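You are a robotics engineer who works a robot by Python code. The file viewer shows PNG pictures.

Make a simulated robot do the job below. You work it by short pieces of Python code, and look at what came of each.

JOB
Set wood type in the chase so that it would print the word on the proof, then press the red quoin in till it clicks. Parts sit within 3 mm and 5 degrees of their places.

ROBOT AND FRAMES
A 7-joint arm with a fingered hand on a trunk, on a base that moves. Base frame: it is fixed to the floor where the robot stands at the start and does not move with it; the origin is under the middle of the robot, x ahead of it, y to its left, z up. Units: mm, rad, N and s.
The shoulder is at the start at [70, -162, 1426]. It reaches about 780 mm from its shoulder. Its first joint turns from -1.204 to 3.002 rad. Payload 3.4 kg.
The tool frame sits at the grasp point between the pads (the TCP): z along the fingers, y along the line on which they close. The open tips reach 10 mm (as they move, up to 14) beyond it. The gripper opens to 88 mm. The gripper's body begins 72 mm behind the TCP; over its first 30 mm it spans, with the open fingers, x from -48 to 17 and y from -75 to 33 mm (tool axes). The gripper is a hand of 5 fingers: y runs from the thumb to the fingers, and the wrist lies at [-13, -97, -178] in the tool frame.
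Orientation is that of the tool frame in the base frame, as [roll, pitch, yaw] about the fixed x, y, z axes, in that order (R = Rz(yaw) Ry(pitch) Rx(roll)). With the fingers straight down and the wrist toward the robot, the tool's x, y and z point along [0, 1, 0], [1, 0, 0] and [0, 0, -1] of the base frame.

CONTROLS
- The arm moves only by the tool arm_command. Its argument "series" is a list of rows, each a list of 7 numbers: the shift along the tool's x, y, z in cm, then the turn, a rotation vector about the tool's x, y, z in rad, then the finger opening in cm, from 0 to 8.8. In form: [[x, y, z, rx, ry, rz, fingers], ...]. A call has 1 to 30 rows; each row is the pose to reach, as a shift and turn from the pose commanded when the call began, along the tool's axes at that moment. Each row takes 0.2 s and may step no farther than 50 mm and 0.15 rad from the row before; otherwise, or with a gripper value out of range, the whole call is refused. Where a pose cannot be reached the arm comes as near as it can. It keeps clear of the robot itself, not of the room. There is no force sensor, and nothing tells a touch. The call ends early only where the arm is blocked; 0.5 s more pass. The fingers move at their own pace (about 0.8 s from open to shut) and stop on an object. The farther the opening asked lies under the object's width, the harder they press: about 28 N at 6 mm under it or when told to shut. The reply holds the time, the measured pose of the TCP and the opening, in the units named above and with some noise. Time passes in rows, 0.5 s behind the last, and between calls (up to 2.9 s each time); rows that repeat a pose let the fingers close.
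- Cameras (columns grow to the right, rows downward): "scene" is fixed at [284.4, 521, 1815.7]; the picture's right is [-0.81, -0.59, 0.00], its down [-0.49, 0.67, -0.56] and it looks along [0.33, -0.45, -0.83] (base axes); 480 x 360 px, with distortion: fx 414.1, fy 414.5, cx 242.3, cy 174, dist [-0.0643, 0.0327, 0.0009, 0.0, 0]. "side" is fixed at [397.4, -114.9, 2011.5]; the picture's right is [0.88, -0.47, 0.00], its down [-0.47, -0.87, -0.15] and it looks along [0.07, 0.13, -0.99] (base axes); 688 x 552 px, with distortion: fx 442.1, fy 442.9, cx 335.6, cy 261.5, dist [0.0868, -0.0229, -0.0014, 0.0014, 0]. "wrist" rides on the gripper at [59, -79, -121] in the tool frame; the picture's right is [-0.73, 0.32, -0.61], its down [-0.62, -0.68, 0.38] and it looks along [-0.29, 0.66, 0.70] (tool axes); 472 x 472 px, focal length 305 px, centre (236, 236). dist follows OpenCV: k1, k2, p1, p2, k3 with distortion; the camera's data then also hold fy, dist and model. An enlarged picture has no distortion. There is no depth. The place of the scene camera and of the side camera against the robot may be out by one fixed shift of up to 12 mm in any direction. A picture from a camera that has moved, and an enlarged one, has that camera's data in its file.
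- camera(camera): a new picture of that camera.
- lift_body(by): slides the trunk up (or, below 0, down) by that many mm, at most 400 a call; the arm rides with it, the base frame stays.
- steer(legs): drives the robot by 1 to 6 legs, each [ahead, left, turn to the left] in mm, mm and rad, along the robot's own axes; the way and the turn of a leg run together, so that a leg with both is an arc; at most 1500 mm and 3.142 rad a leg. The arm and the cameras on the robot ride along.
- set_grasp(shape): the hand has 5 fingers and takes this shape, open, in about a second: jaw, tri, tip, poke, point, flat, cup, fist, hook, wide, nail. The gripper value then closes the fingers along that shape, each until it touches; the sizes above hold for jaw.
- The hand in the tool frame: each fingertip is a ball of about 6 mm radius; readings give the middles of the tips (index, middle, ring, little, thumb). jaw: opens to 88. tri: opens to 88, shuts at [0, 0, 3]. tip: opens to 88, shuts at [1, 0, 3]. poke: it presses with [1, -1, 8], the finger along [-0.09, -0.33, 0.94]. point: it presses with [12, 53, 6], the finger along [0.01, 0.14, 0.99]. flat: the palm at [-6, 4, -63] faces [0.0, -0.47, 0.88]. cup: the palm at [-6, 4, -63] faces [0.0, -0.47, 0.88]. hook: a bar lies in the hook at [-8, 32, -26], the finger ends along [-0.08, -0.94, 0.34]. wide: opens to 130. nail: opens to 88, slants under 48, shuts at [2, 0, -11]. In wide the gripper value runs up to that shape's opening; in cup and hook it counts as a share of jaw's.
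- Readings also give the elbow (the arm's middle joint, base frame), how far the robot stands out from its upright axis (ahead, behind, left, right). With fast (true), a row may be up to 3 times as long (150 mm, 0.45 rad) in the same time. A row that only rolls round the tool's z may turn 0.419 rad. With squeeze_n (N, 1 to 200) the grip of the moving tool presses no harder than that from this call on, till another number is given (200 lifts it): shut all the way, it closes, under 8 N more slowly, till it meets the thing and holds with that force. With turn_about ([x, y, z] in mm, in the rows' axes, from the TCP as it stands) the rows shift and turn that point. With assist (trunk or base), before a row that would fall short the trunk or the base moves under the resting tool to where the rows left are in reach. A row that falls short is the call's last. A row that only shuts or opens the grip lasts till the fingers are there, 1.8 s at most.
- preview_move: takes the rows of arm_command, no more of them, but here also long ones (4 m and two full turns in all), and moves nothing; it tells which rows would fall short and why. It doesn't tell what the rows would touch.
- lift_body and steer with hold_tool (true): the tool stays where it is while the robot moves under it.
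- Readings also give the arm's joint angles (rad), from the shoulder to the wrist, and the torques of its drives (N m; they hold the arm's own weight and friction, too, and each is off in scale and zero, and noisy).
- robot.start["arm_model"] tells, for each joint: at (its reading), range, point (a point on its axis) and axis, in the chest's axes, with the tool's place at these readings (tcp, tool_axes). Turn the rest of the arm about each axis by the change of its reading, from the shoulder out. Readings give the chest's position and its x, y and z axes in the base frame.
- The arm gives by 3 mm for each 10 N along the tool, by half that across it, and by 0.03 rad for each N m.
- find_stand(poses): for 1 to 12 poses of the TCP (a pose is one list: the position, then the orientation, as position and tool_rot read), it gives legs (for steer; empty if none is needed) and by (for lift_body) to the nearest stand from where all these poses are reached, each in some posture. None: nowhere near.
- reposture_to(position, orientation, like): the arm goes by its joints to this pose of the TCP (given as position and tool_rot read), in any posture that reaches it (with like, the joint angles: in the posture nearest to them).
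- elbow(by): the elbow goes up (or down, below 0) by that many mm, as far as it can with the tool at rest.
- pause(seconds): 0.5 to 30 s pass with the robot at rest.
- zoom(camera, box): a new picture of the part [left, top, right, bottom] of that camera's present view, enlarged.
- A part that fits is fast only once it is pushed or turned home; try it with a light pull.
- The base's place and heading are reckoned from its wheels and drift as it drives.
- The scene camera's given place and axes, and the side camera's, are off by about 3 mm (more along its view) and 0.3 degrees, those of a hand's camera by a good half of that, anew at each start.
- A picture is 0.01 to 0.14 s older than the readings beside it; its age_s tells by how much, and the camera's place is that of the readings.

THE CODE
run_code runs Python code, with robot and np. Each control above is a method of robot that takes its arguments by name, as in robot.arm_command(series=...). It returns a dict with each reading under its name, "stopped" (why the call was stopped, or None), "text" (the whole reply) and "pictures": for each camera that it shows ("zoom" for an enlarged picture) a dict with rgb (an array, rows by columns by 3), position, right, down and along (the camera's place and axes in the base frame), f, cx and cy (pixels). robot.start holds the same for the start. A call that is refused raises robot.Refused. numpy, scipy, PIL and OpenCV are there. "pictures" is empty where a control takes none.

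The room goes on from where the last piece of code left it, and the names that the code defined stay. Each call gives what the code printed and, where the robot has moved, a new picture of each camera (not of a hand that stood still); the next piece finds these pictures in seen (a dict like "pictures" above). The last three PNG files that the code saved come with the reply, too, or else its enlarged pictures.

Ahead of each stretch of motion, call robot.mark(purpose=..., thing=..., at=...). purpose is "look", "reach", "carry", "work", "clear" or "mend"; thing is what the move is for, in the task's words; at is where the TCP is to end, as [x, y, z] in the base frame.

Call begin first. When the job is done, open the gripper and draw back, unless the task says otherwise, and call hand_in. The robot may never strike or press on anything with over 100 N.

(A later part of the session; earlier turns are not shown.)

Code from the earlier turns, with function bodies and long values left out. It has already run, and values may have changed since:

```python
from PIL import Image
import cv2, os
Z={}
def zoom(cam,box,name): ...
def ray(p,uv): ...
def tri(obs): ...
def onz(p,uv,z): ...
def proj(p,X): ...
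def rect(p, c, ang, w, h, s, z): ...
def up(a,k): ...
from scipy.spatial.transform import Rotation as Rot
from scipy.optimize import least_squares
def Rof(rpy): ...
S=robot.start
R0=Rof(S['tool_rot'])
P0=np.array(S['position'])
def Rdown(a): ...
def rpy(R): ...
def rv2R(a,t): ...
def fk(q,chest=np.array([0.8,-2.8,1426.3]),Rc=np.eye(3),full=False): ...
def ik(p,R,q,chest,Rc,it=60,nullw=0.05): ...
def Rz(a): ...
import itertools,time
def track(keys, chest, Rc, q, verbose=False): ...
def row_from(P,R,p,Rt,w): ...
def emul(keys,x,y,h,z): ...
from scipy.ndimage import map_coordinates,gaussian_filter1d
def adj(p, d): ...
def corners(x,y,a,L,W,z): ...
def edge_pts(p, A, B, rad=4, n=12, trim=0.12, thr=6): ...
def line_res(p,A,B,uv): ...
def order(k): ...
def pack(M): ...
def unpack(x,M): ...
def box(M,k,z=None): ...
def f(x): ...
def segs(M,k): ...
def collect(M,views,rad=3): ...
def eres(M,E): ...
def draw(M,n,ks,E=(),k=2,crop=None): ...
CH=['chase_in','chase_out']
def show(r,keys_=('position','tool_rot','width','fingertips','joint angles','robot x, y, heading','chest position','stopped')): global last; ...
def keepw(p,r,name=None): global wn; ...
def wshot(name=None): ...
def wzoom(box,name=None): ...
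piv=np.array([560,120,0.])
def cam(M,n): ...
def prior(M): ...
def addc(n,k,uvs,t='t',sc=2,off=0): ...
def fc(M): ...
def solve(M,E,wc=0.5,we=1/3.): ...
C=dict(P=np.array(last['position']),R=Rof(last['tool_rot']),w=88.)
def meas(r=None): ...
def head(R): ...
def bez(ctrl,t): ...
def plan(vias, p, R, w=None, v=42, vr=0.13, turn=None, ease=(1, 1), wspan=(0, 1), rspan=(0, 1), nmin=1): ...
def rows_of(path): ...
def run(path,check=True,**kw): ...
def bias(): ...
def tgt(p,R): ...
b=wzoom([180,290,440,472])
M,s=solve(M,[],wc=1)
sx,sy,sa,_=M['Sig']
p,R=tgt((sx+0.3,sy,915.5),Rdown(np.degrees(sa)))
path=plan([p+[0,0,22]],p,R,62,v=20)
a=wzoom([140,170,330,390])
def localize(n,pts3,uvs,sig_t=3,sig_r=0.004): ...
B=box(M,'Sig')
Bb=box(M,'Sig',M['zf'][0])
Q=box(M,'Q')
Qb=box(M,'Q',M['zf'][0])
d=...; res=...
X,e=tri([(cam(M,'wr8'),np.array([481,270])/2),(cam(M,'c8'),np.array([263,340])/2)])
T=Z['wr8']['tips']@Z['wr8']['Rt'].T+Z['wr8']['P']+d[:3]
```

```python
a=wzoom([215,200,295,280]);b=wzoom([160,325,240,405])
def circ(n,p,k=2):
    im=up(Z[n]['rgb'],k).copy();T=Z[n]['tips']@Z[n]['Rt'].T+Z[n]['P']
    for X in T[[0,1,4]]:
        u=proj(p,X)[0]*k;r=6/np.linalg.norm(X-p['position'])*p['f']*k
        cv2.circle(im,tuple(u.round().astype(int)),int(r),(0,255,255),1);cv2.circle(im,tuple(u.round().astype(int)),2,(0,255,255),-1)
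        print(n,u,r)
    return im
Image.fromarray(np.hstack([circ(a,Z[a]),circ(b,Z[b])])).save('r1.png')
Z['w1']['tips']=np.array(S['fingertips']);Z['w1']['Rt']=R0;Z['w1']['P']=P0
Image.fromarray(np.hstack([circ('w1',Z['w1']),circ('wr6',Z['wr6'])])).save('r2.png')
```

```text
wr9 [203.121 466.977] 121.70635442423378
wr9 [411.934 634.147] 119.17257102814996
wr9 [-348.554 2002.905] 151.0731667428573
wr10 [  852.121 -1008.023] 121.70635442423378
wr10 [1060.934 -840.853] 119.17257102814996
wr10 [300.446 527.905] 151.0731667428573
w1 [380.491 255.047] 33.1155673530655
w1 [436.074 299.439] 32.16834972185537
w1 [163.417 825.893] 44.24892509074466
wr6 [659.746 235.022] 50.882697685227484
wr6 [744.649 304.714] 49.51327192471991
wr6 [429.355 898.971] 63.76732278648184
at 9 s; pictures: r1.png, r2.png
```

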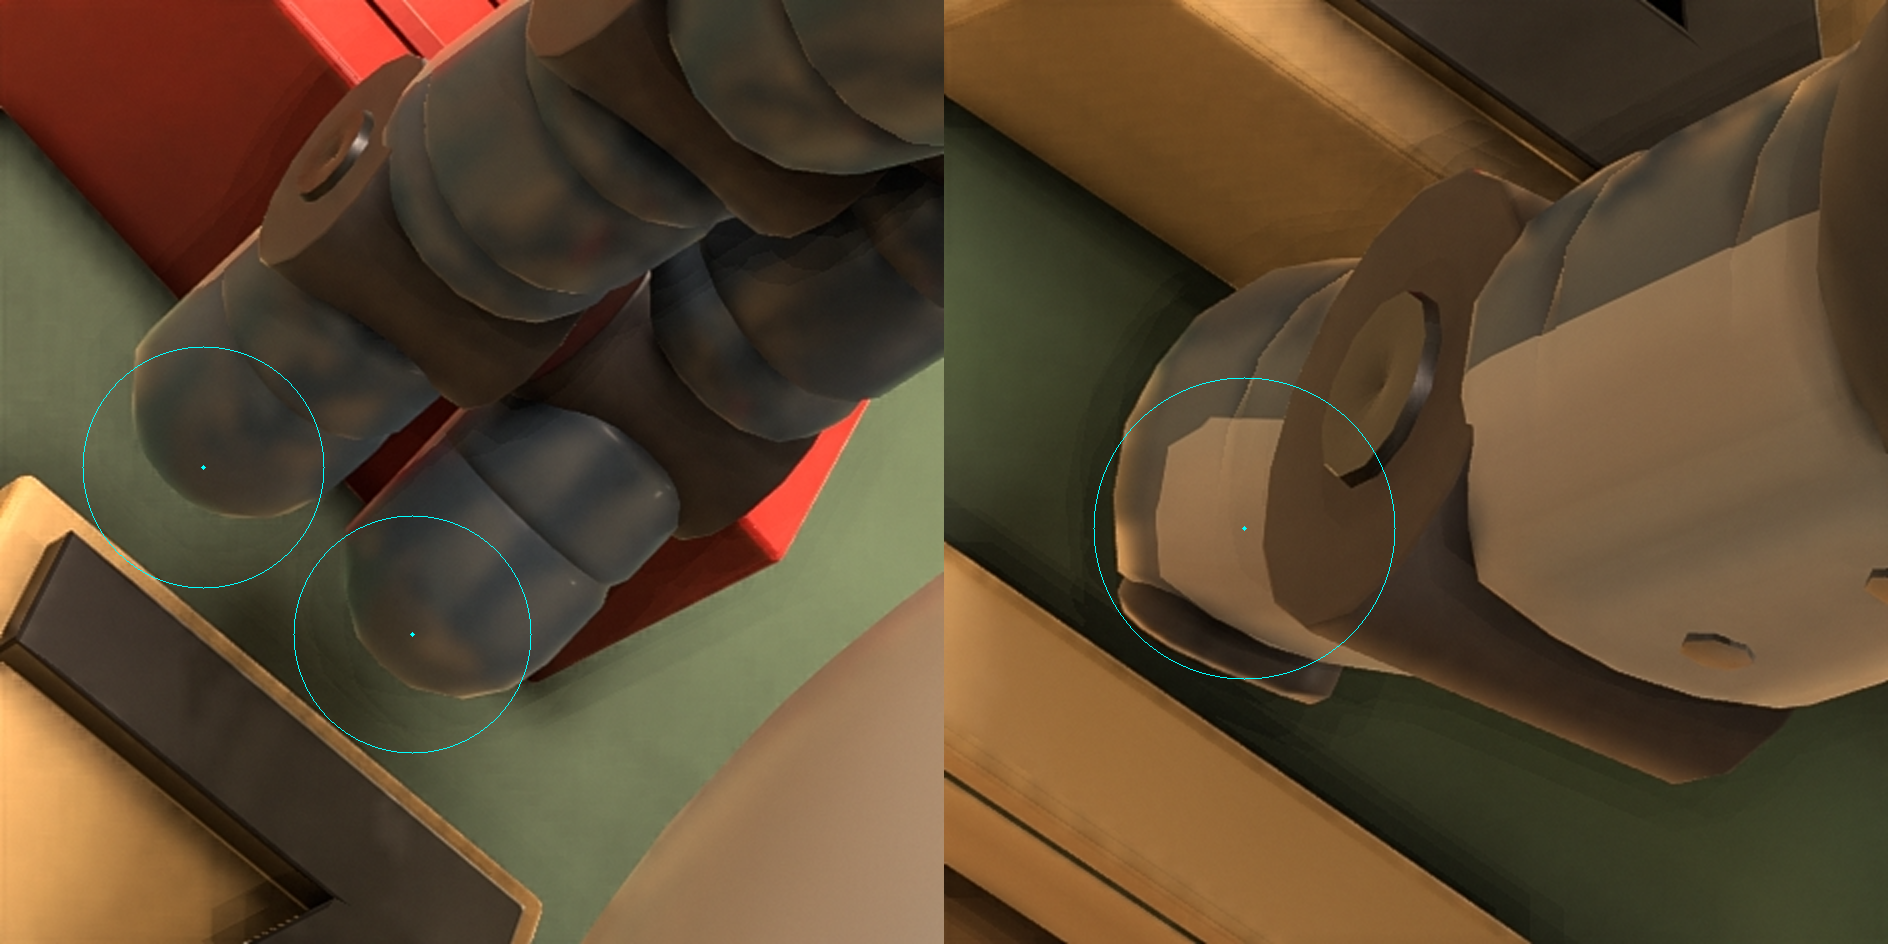

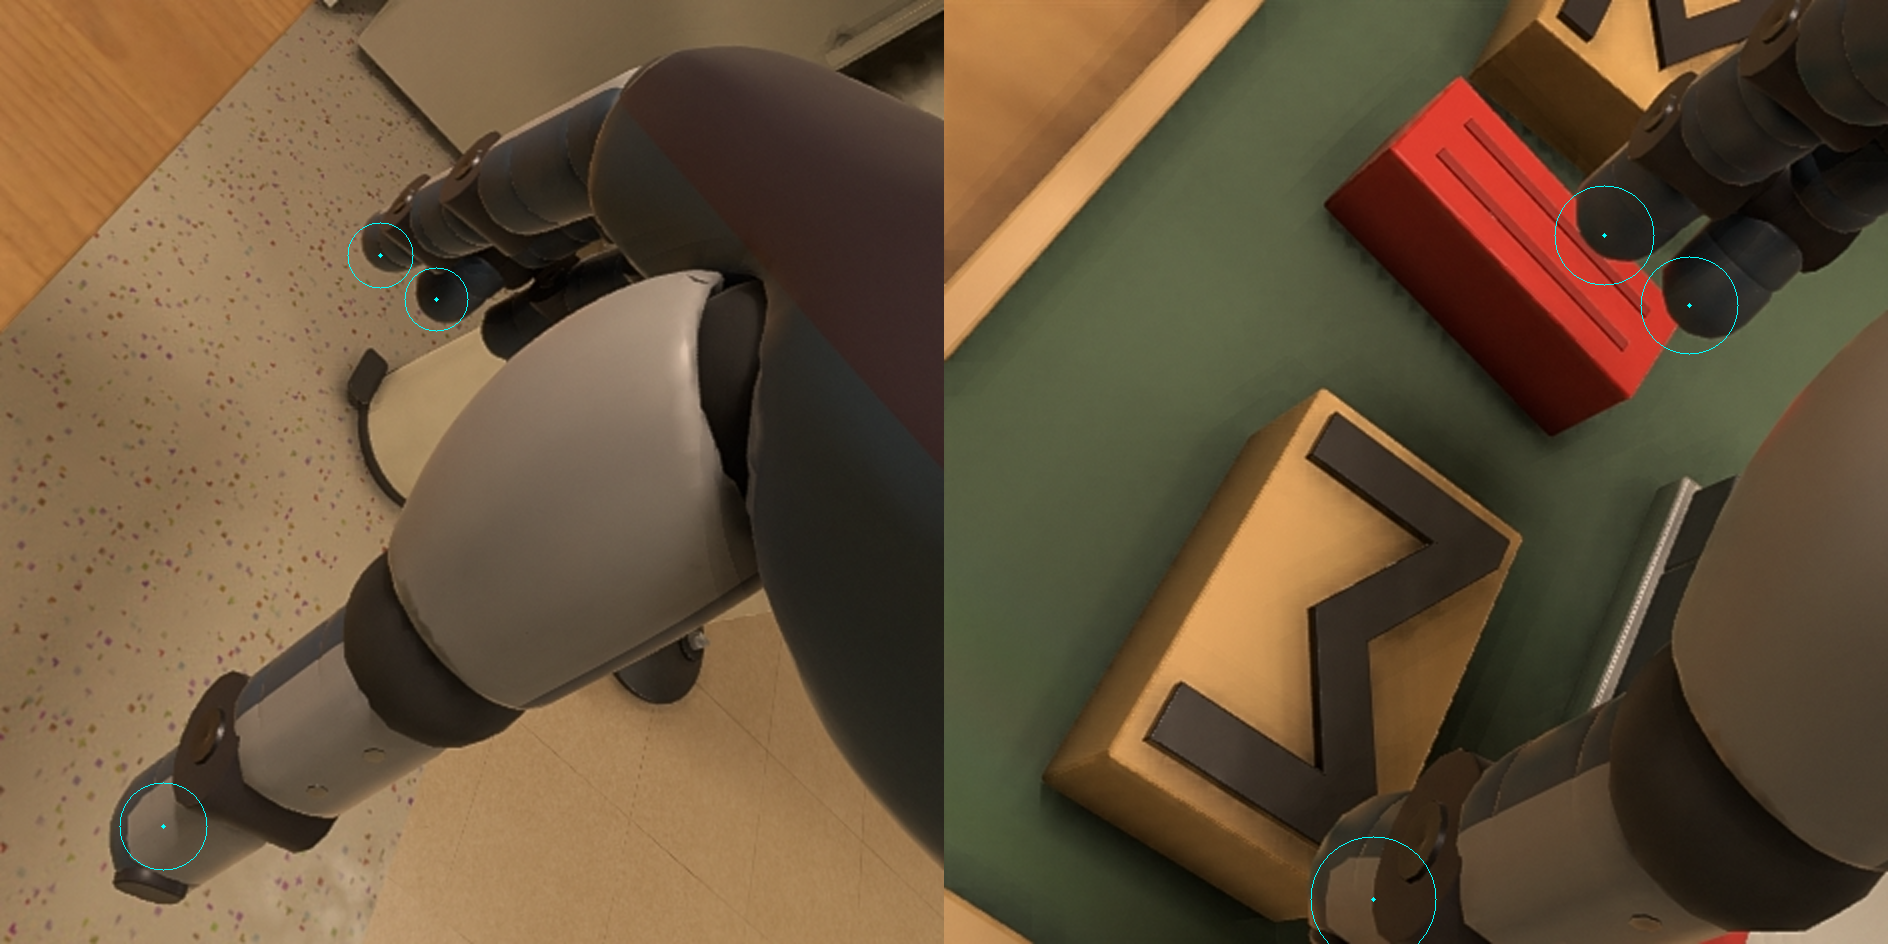

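```python
p=C['P']+[0.7,1.2,-1.6]
r=run([(p,C['R'],58),(p,C['R'],40),(p,C['R'],40)],squeeze_n=12)
a=wzoom([140,190,330,390]);print(a)
Image.fromarray(draw(M,a,['Sig','Q']+CH)).save('r1.png')
zoom('scene',[170,235,250,295],'c8')
Image.fromarray(draw(M,'c8',['Sig'])).save('r2.png')
```

```text
position [549.4, 275.6, 914.6]
width 44.6
fingertips [[7.9, 28.9, 3.0], [-7.2, 29.6, 2.9], [-20.7, -6.0, -51.9], [-30.0, -5.8, -57.2], [0.2, -29.6, 3.6]]
joint angles [1.285, 0.319, -2.253, 1.815, 0.456, -1.344, 2.342]
joint torques [11.82, 0.03, 4.04, 0.51, -0.41, -0.3, -0.14]
chest position [120.6, 207.4, 1360.3]
stopped None
rows 3 head -2.45 meas-cmd [0.3  0.95 0.9 ] [-0.    -0.002 -0.002] tilt [ 0.001 -0.   ]
wr11
c8 (358, 480, 3) 2446.7 432.1 -360.5
at 11 s; pictures: scene, wrist, side, r1.png, r2.png
```

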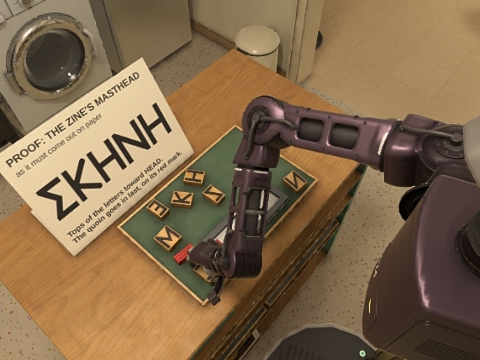

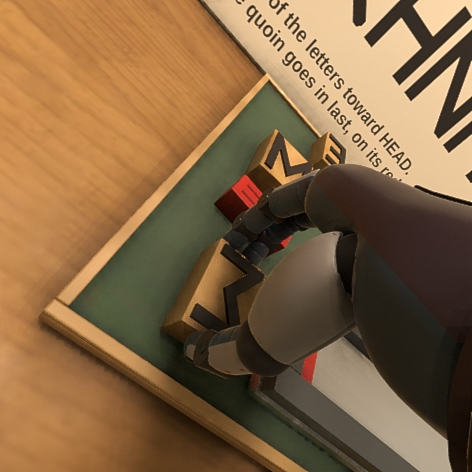

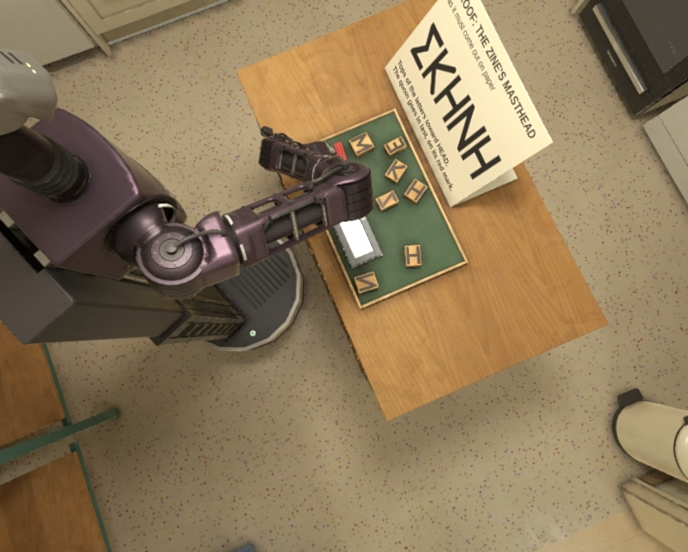

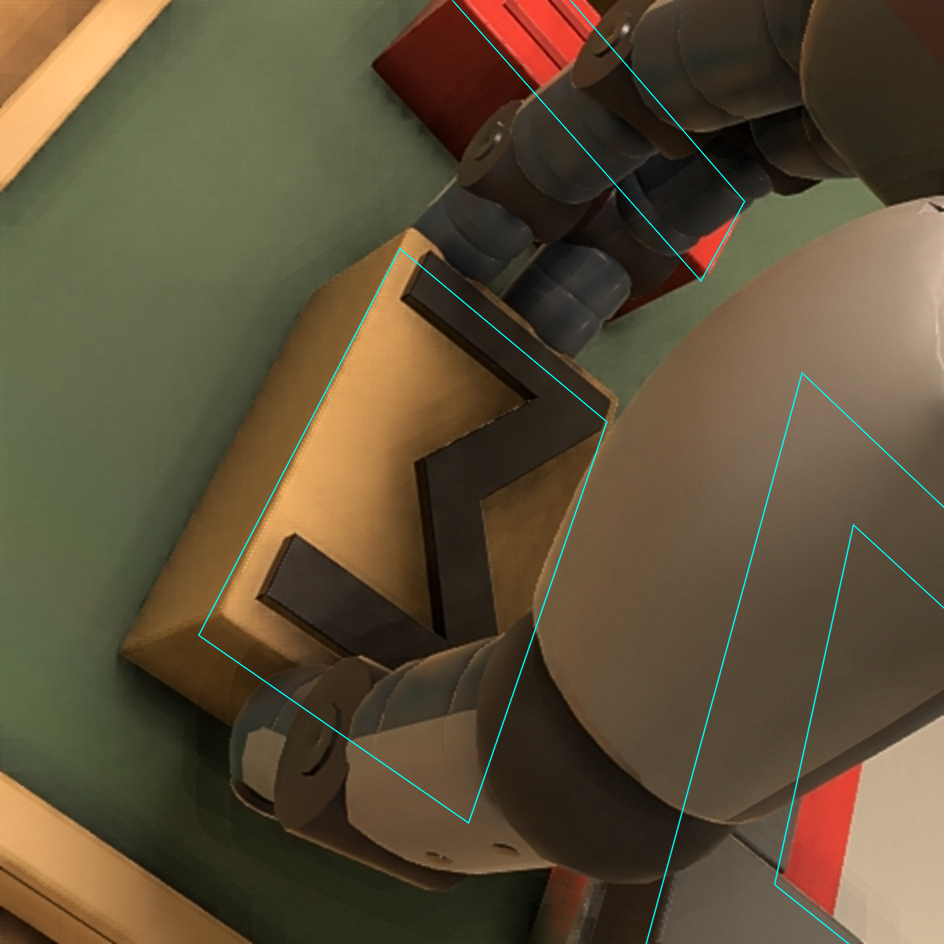

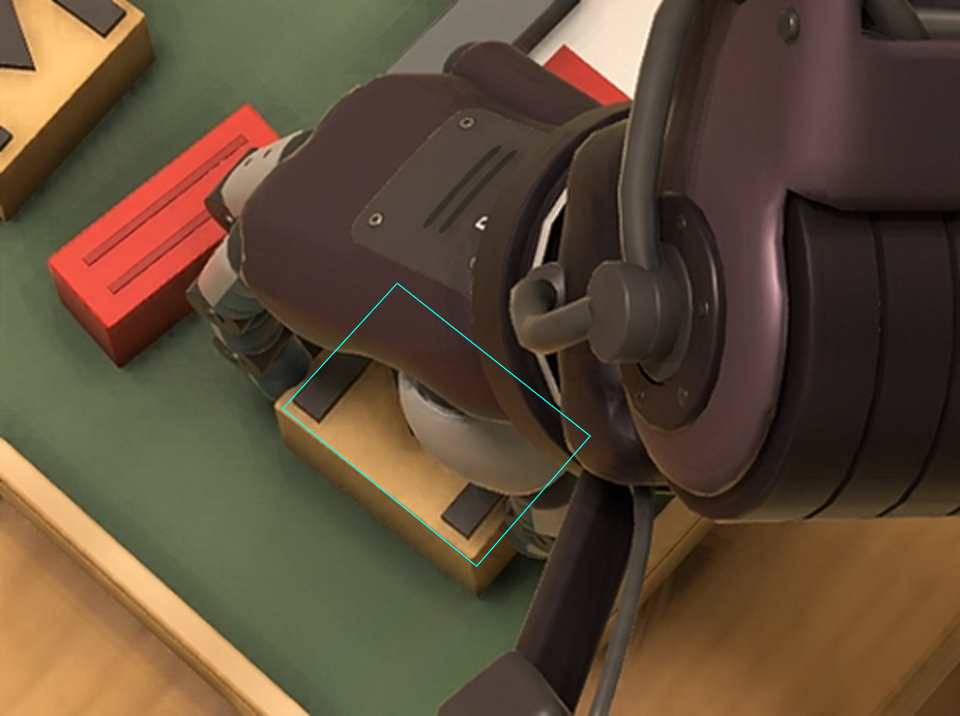

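```python
def chf(M):
    x,y,a=M['ch'];return np.array([x,y,0.]),np.array([np.cos(a),np.sin(a),0]),np.array([-np.sin(a),np.cos(a),0])
c0,U,V=chf(M)
for uv in [(177,153),(268,115),(285,151),(192,189)]:
    X=onz(cam(M,'s4'),uv,M['chd'][4])-c0;print(round(X@U,1),round(X@V,1))
s1=-M['chd'][1]/2+2.0+33.4/2
goal=c0+V*s1+[0,0,936]
robot.mark(purpose='carry',thing='type Σ',at=list(goal))
p,R=tgt(goal,Rdown(np.degrees(M['ch'][2])))
path=plan([C['P']+[0,0,45],(C['P']+p)/2+[0,0,40],p+[0,0,25]],p,R,v=40)
r=run(path)
a=wzoom([130,190,330,400]);print(a,goal)
Image.fromarray(draw(M,a,CH)).save('r1.png')
zoom('scene',[230,165,310,225],'c9')
Image.fromarray(draw(M,'c9',CH)).save('r2.png')
```

```text
-21.3 103.5
22.0 103.5
22.3 85.6
-21.7 85.9
position [548.7, 24.0, 935.8]
width 44.6
fingertips [[7.0, 29.3, 3.6], [-7.2, 29.6, 2.9], [-20.9, -4.7, -55.0], [-31.2, -5.6, -59.5], [0.2, -29.6, 3.6]]
joint angles [1.155, 1.223, -2.138, 2.115, 0.044, -1.049, 2.009]
joint torques [5.86, 3.25, 4.01, 0.81, -0.38, -0.23, -0.2]
chest position [118.3, 206.4, 1358.1]
stopped None
rows 9 head -4.17 meas-cmd [1.25 0.91 0.7 ] [-0.    -0.003 -0.001] tilt [ 0.001 -0.   ]
wr12 [547.748  24.047 936.   ]
c9 (358, 480, 3) 2471.3 74.1 53.7
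at 14 s; pictures: scene, wrist, side, r1.png, r2.png
```

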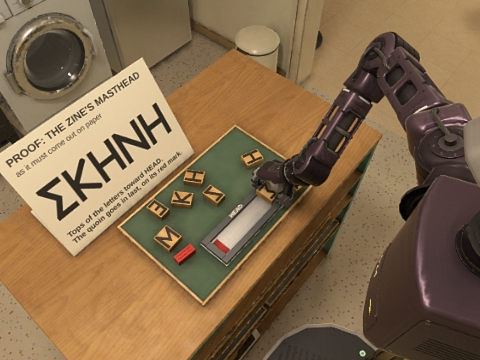

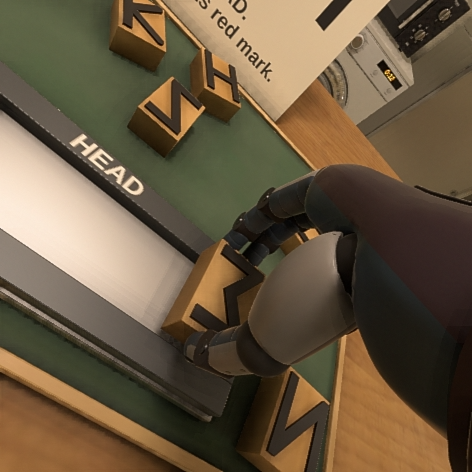

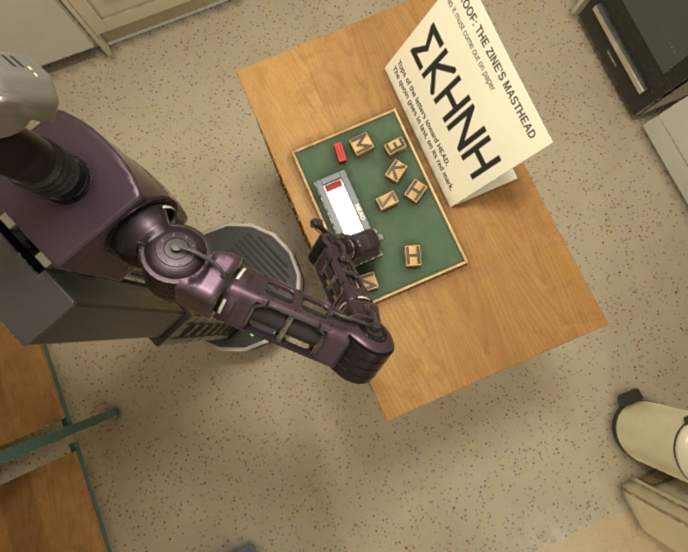

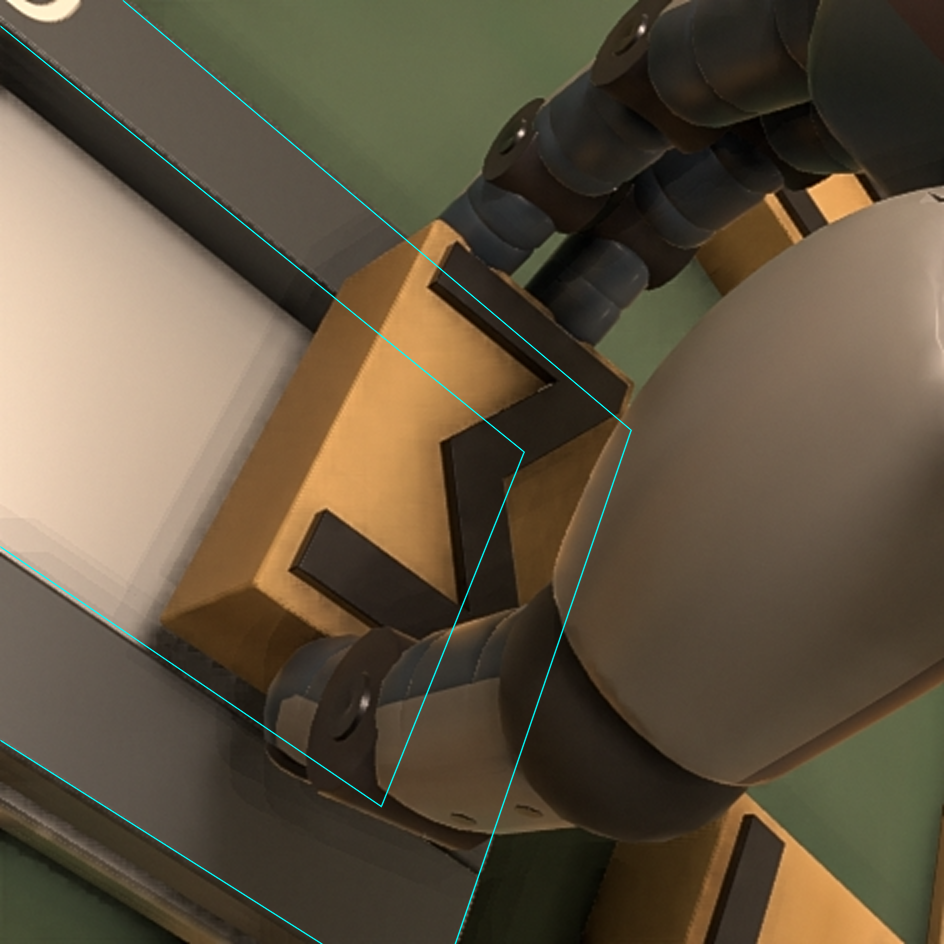

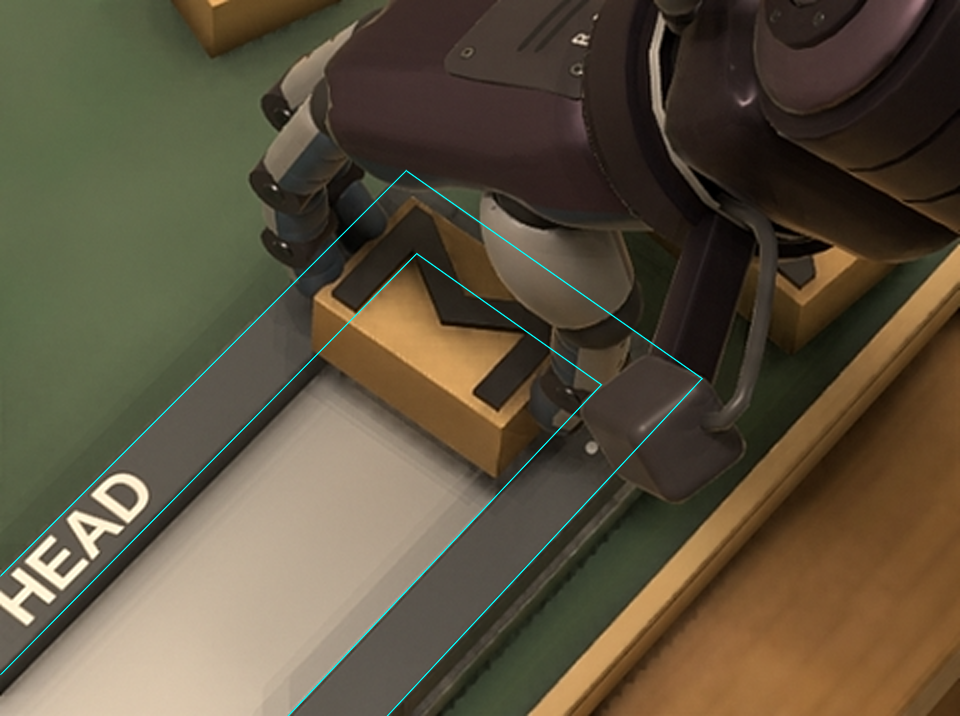

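```python
HAND=np.array([(222,238),(232,212),(262,186),(300,174),(325,160),(472,185),(472,472),(430,425),(385,375),(358,335),(290,368),(268,381),(225,382),(198,378),(181,356),(181,336),(200,326),(235,322),(247,295),(262,270),(255,268),(236,252)],np.float32)
WF=305.3
def wfull(p,uv):return (uv-[p['cx'],p['cy']])/p['f']*WF+236
SG=np.array([(1,1),(-1,1),(-1,-1),(1,-1)],float)
def bcorn(c,R,d):
    return np.array([c+R@np.array([sx*d[0]/2,sy*d[1]/2,sz*d[2]/2]) for sz in(1,-1) for sx,sy in SG])
EI=[(0,1),(1,2),(2,3),(3,0),(4,5),(5,6),(6,7),(7,4),(0,4),(1,5),(2,6),(3,7)]
def hit(o,X,bx):
    c,R,d=bx;a=(o-c)@R;b=(X-c)@R-a;h=np.array(d)/2
    with np.errstate(divide='ignore',invalid='ignore'):t1=(-h-a)/b;t2=(h-a)/b
    tn=np.minimum(t1,t2).max(1);tf=np.maximum(t1,t2).min(1);return (tn<tf)&(tn<1)&(tf>0)
def chase_geo(M):
    c0,U,V=chf(M);Li,Wi,t,zt,zb=M['chd'];R=Rz(M['ch'][2]);zc=np.array([0,0,(zt+zb)/2]);h=zt-zb
    bx=[(c0+zc+s*U*(Li+t)/2,R,(t,Wi+2*t,h)) for s in(1,-1)]+[(c0+zc+s*V*(Wi+t)/2,R,(Li,t,h)) for s in(1,-1)]
    I=box(M,'chase_in');O=box(M,'chase_out');Bd=box(M,'chase_in',zb)
    return bx,[(Q[i],Q[(i+1)%4]) for Q in(I,O,Bd) for i in range(4)]
def blk(M,k):
    if k+'_6' in M:
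        v=M[k+'_6'];R=Rz(v[5])@Rot.from_rotvec([v[3],v[4],0]).as_matrix();c=np.array(v[:3])
    else:
        x,y,a,w=M[k];R=Rz(a);c=np.array([x,y,(M['zt'][0]+M['zf'][0])/2])
    return c,R,np.array([M['L'][0],M[k][3],M['zt'][0]-M['zf'][0]])
def edges_of(M,k):
    if k=='chase':return chase_geo(M)[1]
    Cn=bcorn(*blk(M,k));return [(Cn[i],Cn[j]) for i,j in EI]
BL=['Sig','K','H1','H2','N','Q']
def occl(M):
    o=[(c,R,np.array(d)-0.6) for c,R,d in chase_geo(M)[0]]
    for k in BL:
        c,R,d=blk(M,k);o.append((c,R,d-0.6))
        if k!='Q':o.append((c+R[:,2]*(d[2]/2+0.7),R,np.array([d[0]-3.5,d[1]-2.5,1.9])))
    return o
def grab(M,n,ks,rmm=1.0,masks=(),thr=4):
    p=cam(M,n);o=p['position'];oc=occl(M);E=[];img=p['rgb'].astype(float);H,W=img.shape[:2]
    for k in ks:
        for i,(A,B) in enumerate(edges_of(M,k)):
            ln=np.linalg.norm(B-A);m=max(4,int((ln-4)/2.5));X=A+(np.linspace(2.5,ln-2.5,m)/ln)[:,None]*(B-A)
            X=X[(X-o)@p['along']>30]
            if len(X)<2:continue
            vis=np.ones(len(X),bool)
            for b in oc:vis&=~hit(o,X,b)
            uv=proj(p,X);d=uv[-1]-uv[0]
            if np.linalg.norm(d)<8:continue
            d/=np.linalg.norm(d);nr=np.array([-d[1],d[0]]);out=[]
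            for Xi,c,v in zip(X,uv,vis):
                if not v:continue
                rad=max(1.5,rmm*p['f']/((Xi-o)@p['along']))
                if not(rad+4<c[0]<W-rad-4 and rad+4<c[1]<H-rad-4):continue
                if n[0]=='w' and cv2.pointPolygonTest(HAND,tuple(float(x) for x in wfull(p,c)),True)>-1.5:continue
                if any(cv2.pointPolygonTest(np.array(mk,np.float32),(float(c[0]),float(c[1])),False)>=0 for mk in masks):continue
                s=np.arange(-rad-2,rad+2.01,0.25)
                G=c+s[:,None,None]*nr+np.linspace(-2,2,5)[None,:,None]*d-0.5
                pr=np.stack([map_coordinates(img[...,j],[G[...,1],G[...,0]],order=1).mean(1) for j in range(3)],1)
                g=np.linalg.norm(gaussian_filter1d(pr,3,axis=0,order=1),axis=1)*4;g2=g[8:-8];j=g2.argmax()
                if j==0 or j==len(g2)-1 or g2[j]<thr:continue
                out.append(c+(s[8+j]+0.125*(g2[j-1]-g2[j+1])/(g2[j-1]-2*g2[j]+g2[j+1]))*nr)
            if len(out)>=3:E.append((n,k,i,np.array(out),np.linalg.norm((A+B)/2-o)/p['f']))
    return E
def eres2(M,E):
    cs={n:cam(M,n) for n in set(e[0] for e in E)};es={k:edges_of(M,k) for k in set(e[1] for e in E)}
    return [line_res(cs[n],*es[k][i],uv)*sc for n,k,i,uv,sc in E]   # mm
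def cam(M,n):
    p=Z[n]
    if n[0]=='w':
        Rt=p['Rt'];q=adj(p,np.r_[Rt@M['wrist'][:3],Rt@M['wrist'][3:]])
        g=p.get('stop')
        if g in M:
            d=M[g];R=Rot.from_rotvec(d[3:]).as_matrix();q=adj(q,np.r_[R@(q['position']-p['P'])+p['P']+d[:3]-q['position'],d[3:]])
        return q
    d=np.array(M['side' if n[0]=='s' else 'scene']).copy();q=adj(p,d)
    R=Rz(M['yaw'][0]);q['position']=R@(q['position']-piv)+piv+M['shift']
    for k in('right','down','along'):q[k]=R@q[k]
    return q
def fit(M,E,free,pri=None,extra=None):
    sub={k:M[k] for k in free}
    def f(x):
        Mx={**M,**unpack(x,sub)}
        r=[v/0.25/np.sqrt(max(1,len(v)/4)) for v in eres2(Mx,E)]
        for k,(mu,sg) in (pri or {}).items():r.append((Mx[k]-mu)/sg)
        if extra:r.append(extra(Mx))
        return np.concatenate(r)
    s=least_squares(f,pack(sub),loss='soft_l1',f_scale=0.7,x_scale='jac')
    return {**M,**unpack(s.x,sub)},s
def draw2(M,n,ks,E=(),k=2):
    p=cam(M,n);im=up(p['rgb'],k).copy();oc=occl(M)
    for kk in ks:
        for A,B in edges_of(M,kk):
            X=A+np.linspace(0,1,int(np.linalg.norm(B-A)*1.5))[:,None]*(B-A);vis=(X-p['position'])@p['along']>30
            for b in oc:vis&=~hit(p['position'],X,b)
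            for u in proj(p,X[vis])*k-0.5:
                if 0<=u[0]<im.shape[1]-1 and 0<=u[1]<im.shape[0]-1:im[int(u[1]+.5),int(u[0]+.5)]=(0,255,255)
    for e in E:
        if e[0]==n:
            for u in e[3]:cv2.circle(im,tuple(np.round(u*k-0.5).astype(int)),2,(255,0,255),-1)
    return im
def rel(M,k):
    c,R,d=blk(M,k);c0,U,V=chf(M);Cn=bcorn(c,R,d)-c0;L=np.stack([Cn@U,Cn@V,Cn[:,2]],1)
    print(k,'centre u,v',((c-c0)@U).round(2),((c-c0)@V).round(2),'yaw',np.degrees(np.arctan2(R[:,0]@V,R[:,0]@U)).round(2),'tilt(u,v) deg',np.degrees([R[:,2]@U,R[:,2]@V]).round(2));print(' bottom',L[4:].round(2).tolist());return L
a1='wr12';a2=wzoom([0,80,220,330]);a3=wzoom([90,310,350,472]);a4=wzoom([90,0,260,170])
for n in(a1,a2,a3,a4):Z[n]['stop']='st3'
M['st3']=np.zeros(6)
M['Sig_6']=np.array([548.7,24.5,935.8-7.8,0,0,M['ch'][2]])
def cfit(M,k,obs,free,pri):
    def ex(Mx):
        Cn=bcorn(*blk(Mx,k));return np.concatenate([(proj(cam(Mx,n),Cn[i])[0]-np.array(uv)/2)/1.0 for n,i,uv in obs])
    return fit(M,[],free,pri,ex)[0]
M=cfit(M,'Sig',[(a1,0,(438,219)),(a1,1,(253,582)),(a1,3,(634,385)),(a1,4,(339,288)),(a1,5,(160,619)),('c9',0,(314,296)),('c9',1,(503,427)),('c9',3,(415,197)),('c9',4,(311,344)),('c9',5,(497,479))],['Sig_6'],{})
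SP=(np.zeros(6),np.array([1.5,1.5,1.5,.004,.004,.004]))
for rmm in(1.3,0.7):
    E=sum([grab(M,n,ks,rmm) for n,ks in[(a1,['chase','Sig']),(a2,['chase']),(a3,['chase','N']),(a4,['K','H1'])]],[])+grab(M,'c9',['Sig'],rmm,masks=[[(270,60),(480,60),(480,260),(255,215),(262,160),(230,120)]])
    M,s=fit(M,E,['st3','Sig_6'],{'st3':SP})
print(M['st3']);rel(M,'Sig')
for e,r_ in zip(E,eres2(M,E)):print(e[:3],len(r_),np.median(r_).round(2),r_.std().round(2))
Image.fromarray(np.hstack([draw2(M,a1,['chase','Sig'],E),draw2(M,a2,['chase','Sig'],E)])).save('r1.png')
Image.fromarray(np.hstack([draw2(M,a3,['chase','Sig','N'],E),draw2(M,a4,['chase','K','H1'],E)])).save('r2.png')
Image.fromarray(draw2(M,'c9',['chase','Sig'],E)).save('r3.png')
```

```text
[ 0.088 -0.396 -0.538  0.001 -0.005  0.003]
Sig centre u,v 1.5 -86.08 yaw 1.3 tilt(u,v) deg [-0.15 -0.29]
 bottom [[26.24, -68.78, 916.36], [-23.94, -69.91, 916.22], [-23.18, -103.29, 916.05], [27.0, -102.15, 916.19]]
('wr12', 'chase', 1) 8 0.55 0.02
('wr12', 'chase', 3) 21 0.36 0.07
('wr12', 'chase', 5) 12 0.0 0.03
('wr12', 'chase', 6) 3 0.35 0.11
('wr12', 'chase', 7) 18 0.15 0.21
('wr12', 'chase', 11) 20 0.23 0.03
('wr12', 'Sig', 0) 18 -0.06 0.05
('wr12', 'Sig', 4) 18 -0.04 0.06
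('wr12', 'Sig', 5) 4 0.18 0.04
('wr12', 'Sig', 8) 6 0.11 0.05
('wr12', 'Sig', 9) 6 -0.04 0.05
('wr13', 'chase', 1) 20 0.66 0.09
('wr13', 'chase', 3) 50 0.26 0.09
('wr13', 'chase', 5) 14 0.36 0.07
('wr13', 'chase', 7) 39 0.16 0.16
('wr13', 'chase', 11) 50 0.14 0.08
('wr14', 'chase', 1) 14 0.56 0.05
('wr14', 'chase', 3) 15 0.41 0.07
('wr14', 'chase', 5) 29 0.1 0.08
('wr14', 'chase', 6) 6 0.36 0.07
('wr14', 'chase', 7) 10 0.47 0.18
('wr14', 'chase', 11) 19 0.27 0.03
('wr14', 'N', 0) 17 0.81 0.06
('wr14', 'N', 1) 4 0.18 0.05
('wr14', 'N', 3) 13 0.02 0.03
('wr14', 'N', 4) 5 0.82 0.11
('wr14', 'N', 5) 6 -0.0 0.02
('wr14', 'N', 9) 6 0.32 0.2
('wr15', 'K', 0) 9 -0.07 0.11
('wr15', 'K', 1) 12 0.23 0.14
('wr15', 'K', 2) 18 0.25 0.05
('wr15', 'K', 4) 17 0.09 0.09
('wr15', 'K', 5) 12 0.41 0.16
('wr15', 'K', 9) 6 -0.21 0.05
('wr15', 'K', 10) 6 -0.11 0.1
('wr15', 'H1', 0) 18 0.03 0.06
('wr15', 'H1', 1) 13 -0.19 0.11
('wr15', 'H1', 4) 14 0.13 0.13
('wr15', 'H1', 5) 10 0.2 0.24
('wr15', 'H1', 8) 6 0.38 0.06
('wr15', 'H1', 9) 4 0.11 0.04
('wr15', 'H1', 10) 6 -0.05 0.04
('c9', 'Sig', 0) 18 -0.05 0.04
('c9', 'Sig', 3) 11 0.37 0.41
('c9', 'Sig', 4) 18 -0.01 0.06
('c9', 'Sig', 5) 5 0.07 0.03
('c9', 'Sig', 8) 6 0.16 0.11
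('c9', 'Sig', 9) 6 0.14 0.06
at 14 s; pictures: r1.png, r2.png, r3.png
```

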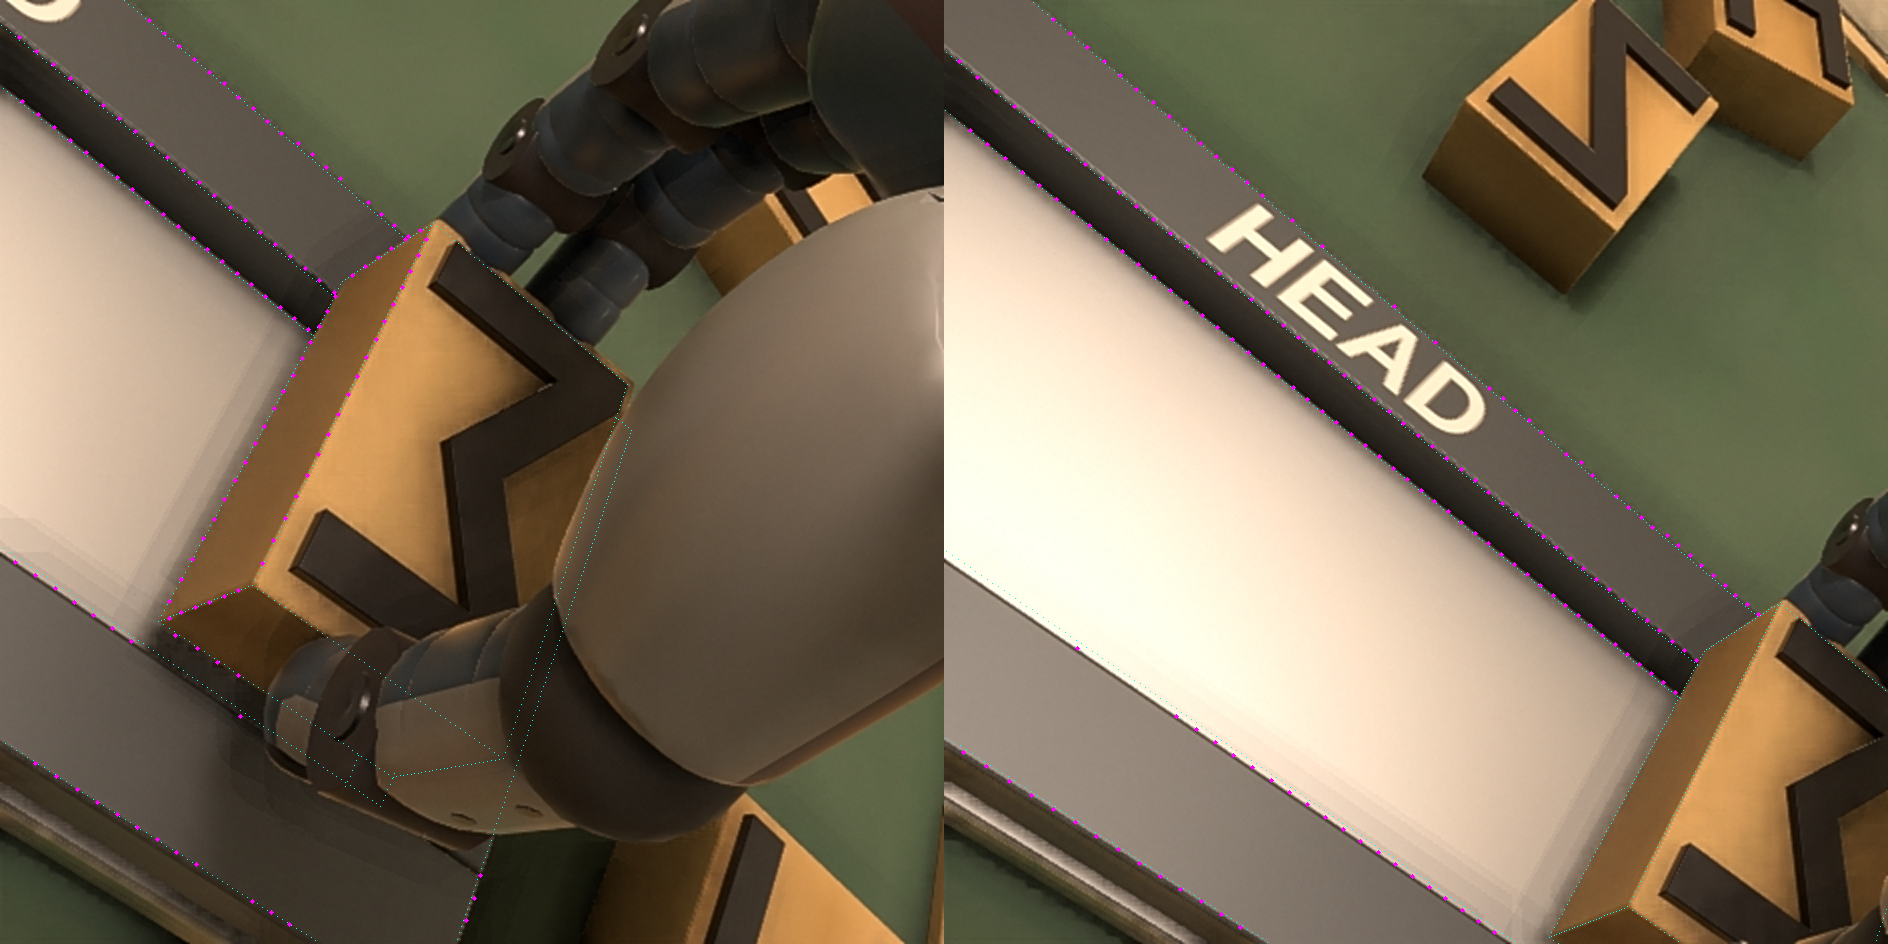

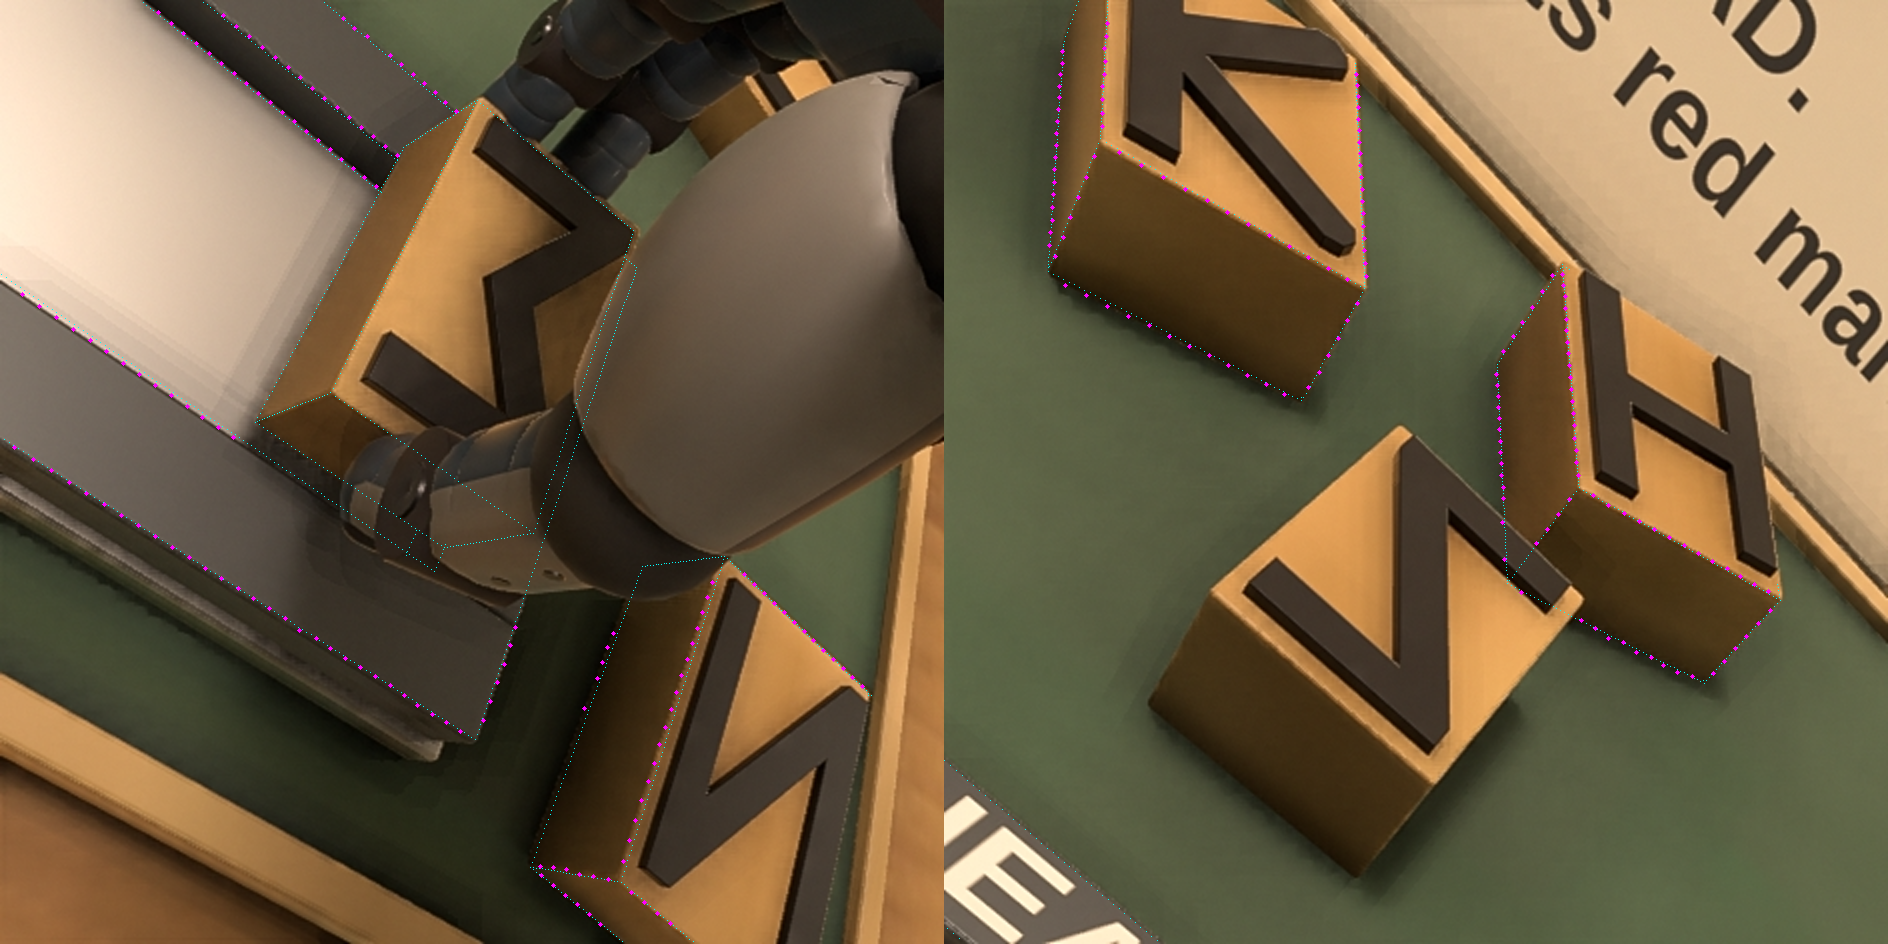

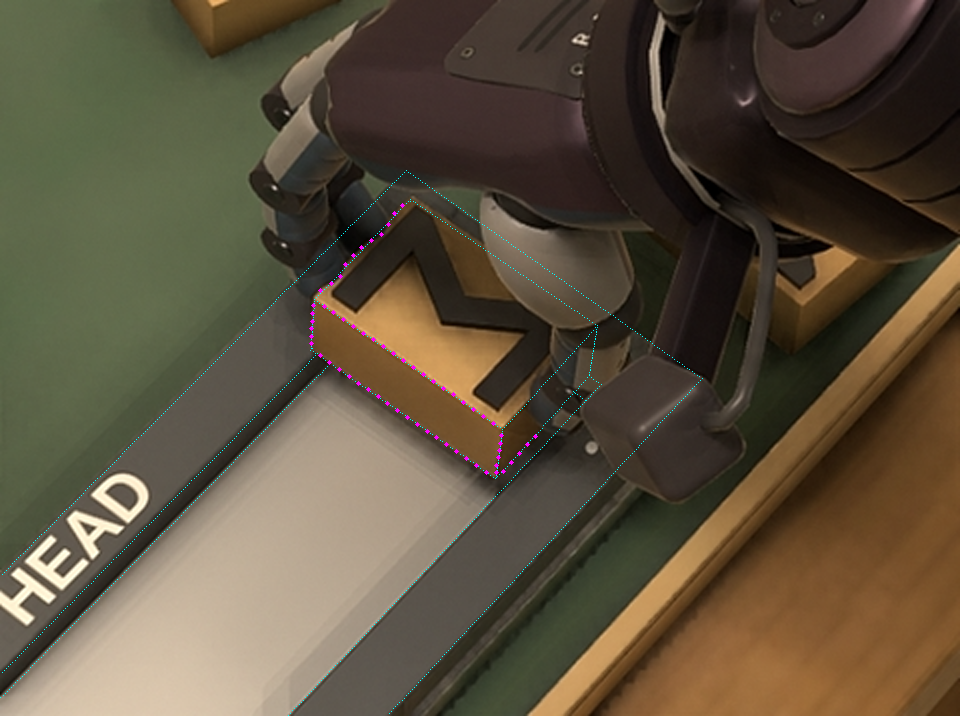

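```python
M['Sig0']=M['Sig'].copy();M['Q0']=M['Q'].copy()
for n in('wr2','wr3','wr4'):Z[n]['stop']='st1'
for n in('wr5','wr6','wr7'):Z[n]['stop']='st2'
M['st1']=np.zeros(6);M['st2']=np.zeros(6)
def gall(M,rmm):
    Mi={k:v for k,v in M.items() if k!='Sig_6'};E0=[]
    for n,ks in dict(s1=['Sig0','Q','K','chase'],s2=['K','H1'],s3=['H2','N','chase'],s4=['chase'],s5=['chase'],c6=['K','H1'],c2=['Sig0','Q'],c7=['Sig0'],c3=['H2','N'],c4=['chase'],c5=['chase'],wr3=['K','H1'],wr4=['H2'],wr6=['Sig0','Q'],wr7=['chase']).items():E0+=grab(Mi,n,ks,rmm)
    E1=sum([grab(M,n,ks,rmm) for n,ks in[(a1,['chase','Sig']),(a2,['chase']),(a3,['chase','N']),(a4,['K','H1'])]],[])+[e for e in grab(M,'c9',['Sig'],rmm) if e[2] in(0,4,5,8,9)]
    return E0+E1
t=time.time()
free=['Sig0','K','H1','H2','N','Q','ch','L','zt','zf','chd','side','scene','wrist','shift','yaw','st1','st2','st3','Sig_6']
SPg=(np.zeros(6),np.array([.7,.7,.7,.003,.003,.003]))
for rmm in(1.0,0.8):
    E=gall(M,rmm)
    M,s=fit(M,E,free,{k:SPg for k in('st1','st2','st3')},prior)
    M['Sig'][3]=M['Sig0'][3]
for k in free:print(k,M[k])
rel(M,'Sig');print(time.time()-t)
for e,r_ in zip(E,eres2(M,E)):
    if e[1]=='chase':print(e[:3],len(r_),np.median(r_).round(2),end='; ')
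c0,U,V=chf(M)
for uv in [(177,153),(268,115),(285,151),(192,189)]:
    X=onz(cam(M,'s4'),uv,M['chd'][4])-c0;print(round(X@U,1),round(X@V,1))
```

```text
Sig0 [547.878 274.743  -0.041  33.709]
K [720.421 159.55    0.508  35.78 ]
H1 [739.056  89.281   0.477  37.904]
H2 [651.02  -54.152   1.14   37.598]
N [515.749 -59.233  -0.181  40.764]
Q [616.29  271.489   1.369  19.561]
ch [553.275 109.018  -0.078]
L [50.475]
zt [916.33]
zf [895.689]
chd [ 52.014 209.039  15.252 914.229 903.624]
side [ 1.129 -2.46  -1.41   0.002 -0.002  0.001]
scene [-1.466  1.916  4.254 -0.01   0.001 -0.002]
wrist [ 0.333  0.034  0.117  0.002 -0.    -0.002]
shift [-5.905 -5.08   6.353]
yaw [0.005]
st1 [-0.375 -0.022 -0.194  0.     0.001  0.003]
st2 [ 1.019 -0.143 -0.124 -0.002  0.002  0.   ]
st3 [-0.138  0.18   0.31   0.     0.     0.001]
Sig_6 [547.492  23.965 929.058  -0.005   0.005  -0.065]
Sig centre u,v 0.86 -85.24 yaw 0.76 tilt(u,v) deg [0.3  0.27]
 bottom [[25.82, -68.11, 918.53], [-24.65, -68.78, 918.79], [-24.2, -102.48, 918.95], [26.27, -101.81, 918.68]]
31.37429904937744
('s1', 'chase', 0) 19 0.11; ('s1', 'chase', 1) 35 -0.07; ('s1', 'chase', 3) 44 0.24; ('s1', 'chase', 4) 31 -0.0; ('s1', 'chase', 5) 38 -0.05; ('s1', 'chase', 7) 53 -0.17; ('s1', 'chase', 8) 19 -0.14; ('s1', 'chase', 11) 43 -0.13; ('s3', 'chase', 1) 41 -0.06; ('s3', 'chase', 2) 19 -0.06; ('s3', 'chase', 3) 32 0.31; ('s3', 'chase', 5) 41 -0.08; ('s3', 'chase', 6) 31 0.03; ('s3', 'chase', 7) 36 -0.15; ('s3', 'chase', 11) 33 -0.14; ('s4', 'chase', 0) 19 0.07; ('s4', 'chase', 1) 74 -0.05; ('s4', 'chase', 3) 81 0.28; ('s4', 'chase', 4) 31 -0.01; ('s4', 'chase', 5) 77 -0.02; ('s4', 'chase', 7) 92 -0.13; ('s4', 'chase', 8) 19 -0.16; ('s4', 'chase', 11) 81 -0.12; ('s5', 'chase', 1) 69 -0.09; ('s5', 'chase', 2) 19 -0.17; ('s5', 'chase',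 3) 60 0.31; ('s5', 'chase', 5) 78 -0.08; ('s5', 'chase', 6) 31 -0.08; ('s5', 'chase', 7) 64 -0.12; ('s5', 'chase', 11) 61 -0.1; ('c4', 'chase', 0) 19 0.07; ('c4', 'chase', 1) 59 -0.08; ('c4', 'chase', 3) 50 0.11; ('c4', 'chase', 4) 31 0.09; ('c4', 'chase', 5) 63 0.13; ('c4', 'chase', 7) 52 -0.21; ('c4', 'chase', 11) 53 -0.03; ('c5', 'chase', 1) 54 -0.12; ('c5', 'chase', 2) 19 -0.22; ('c5', 'chase', 3) 59 0.03; ('c5', 'chase', 5) 55 0.21; ('c5', 'chase', 6) 31 0.29; ('c5', 'chase', 7) 58 -0.11; ('c5', 'chase', 10) 18 -0.03; ('c5', 'chase', 11) 59 -0.01; ('wr7', 'chase', 1) 48 0.03; ('wr7', 'chase', 2) 7 -0.61; ('wr7', 'chase', 3) 59 -0.06; ('wr7', 'chase', 5) 39 0.11; ('wr7', 'chase', 6) 11 0.06; ('wr7', 'chase', 7) 39 0.21; ('wr7', 'chase', 10) 8 0.12; ('wr7', 'chase', 11) 57 -0.01; ('wr12', 'chase', 1) 12 0.12; ('wr12', 'chase', 3) 21 -0.05; ('wr12', 'chase', 5) 15 -0.15; ('wr12', 'chase', 6) 3 0.31; ('wr12', 'chase', 7) 18 0.1; ('wr12', 'chase', 11) 20 0.01; ('wr13', 'chase', 1) 28 0.09; ('wr13', 'chase', 3) 49 -0.07; ('wr13', 'chase', 5) 13 -0.09; ('wr13', 'chase', 7) 43 0.02; ('wr13', 'chase', 11) 50 -0.0; ('wr14', 'chase', 1) 20 0.04; ('wr14', 'chase', 3) 15 -0.01; ('wr14', 'chase', 5) 28 -0.12; ('wr14', 'chase', 6) 6 0.32; ('wr14', 'chase', 7) 11 0.18; ('wr14', 'chase', 11) 18 0.04; -21.4 103.2
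21.9 103.3
22.2 85.4
-21.8 85.7
at 14 s; pictures: none, as the robot has not moved
```

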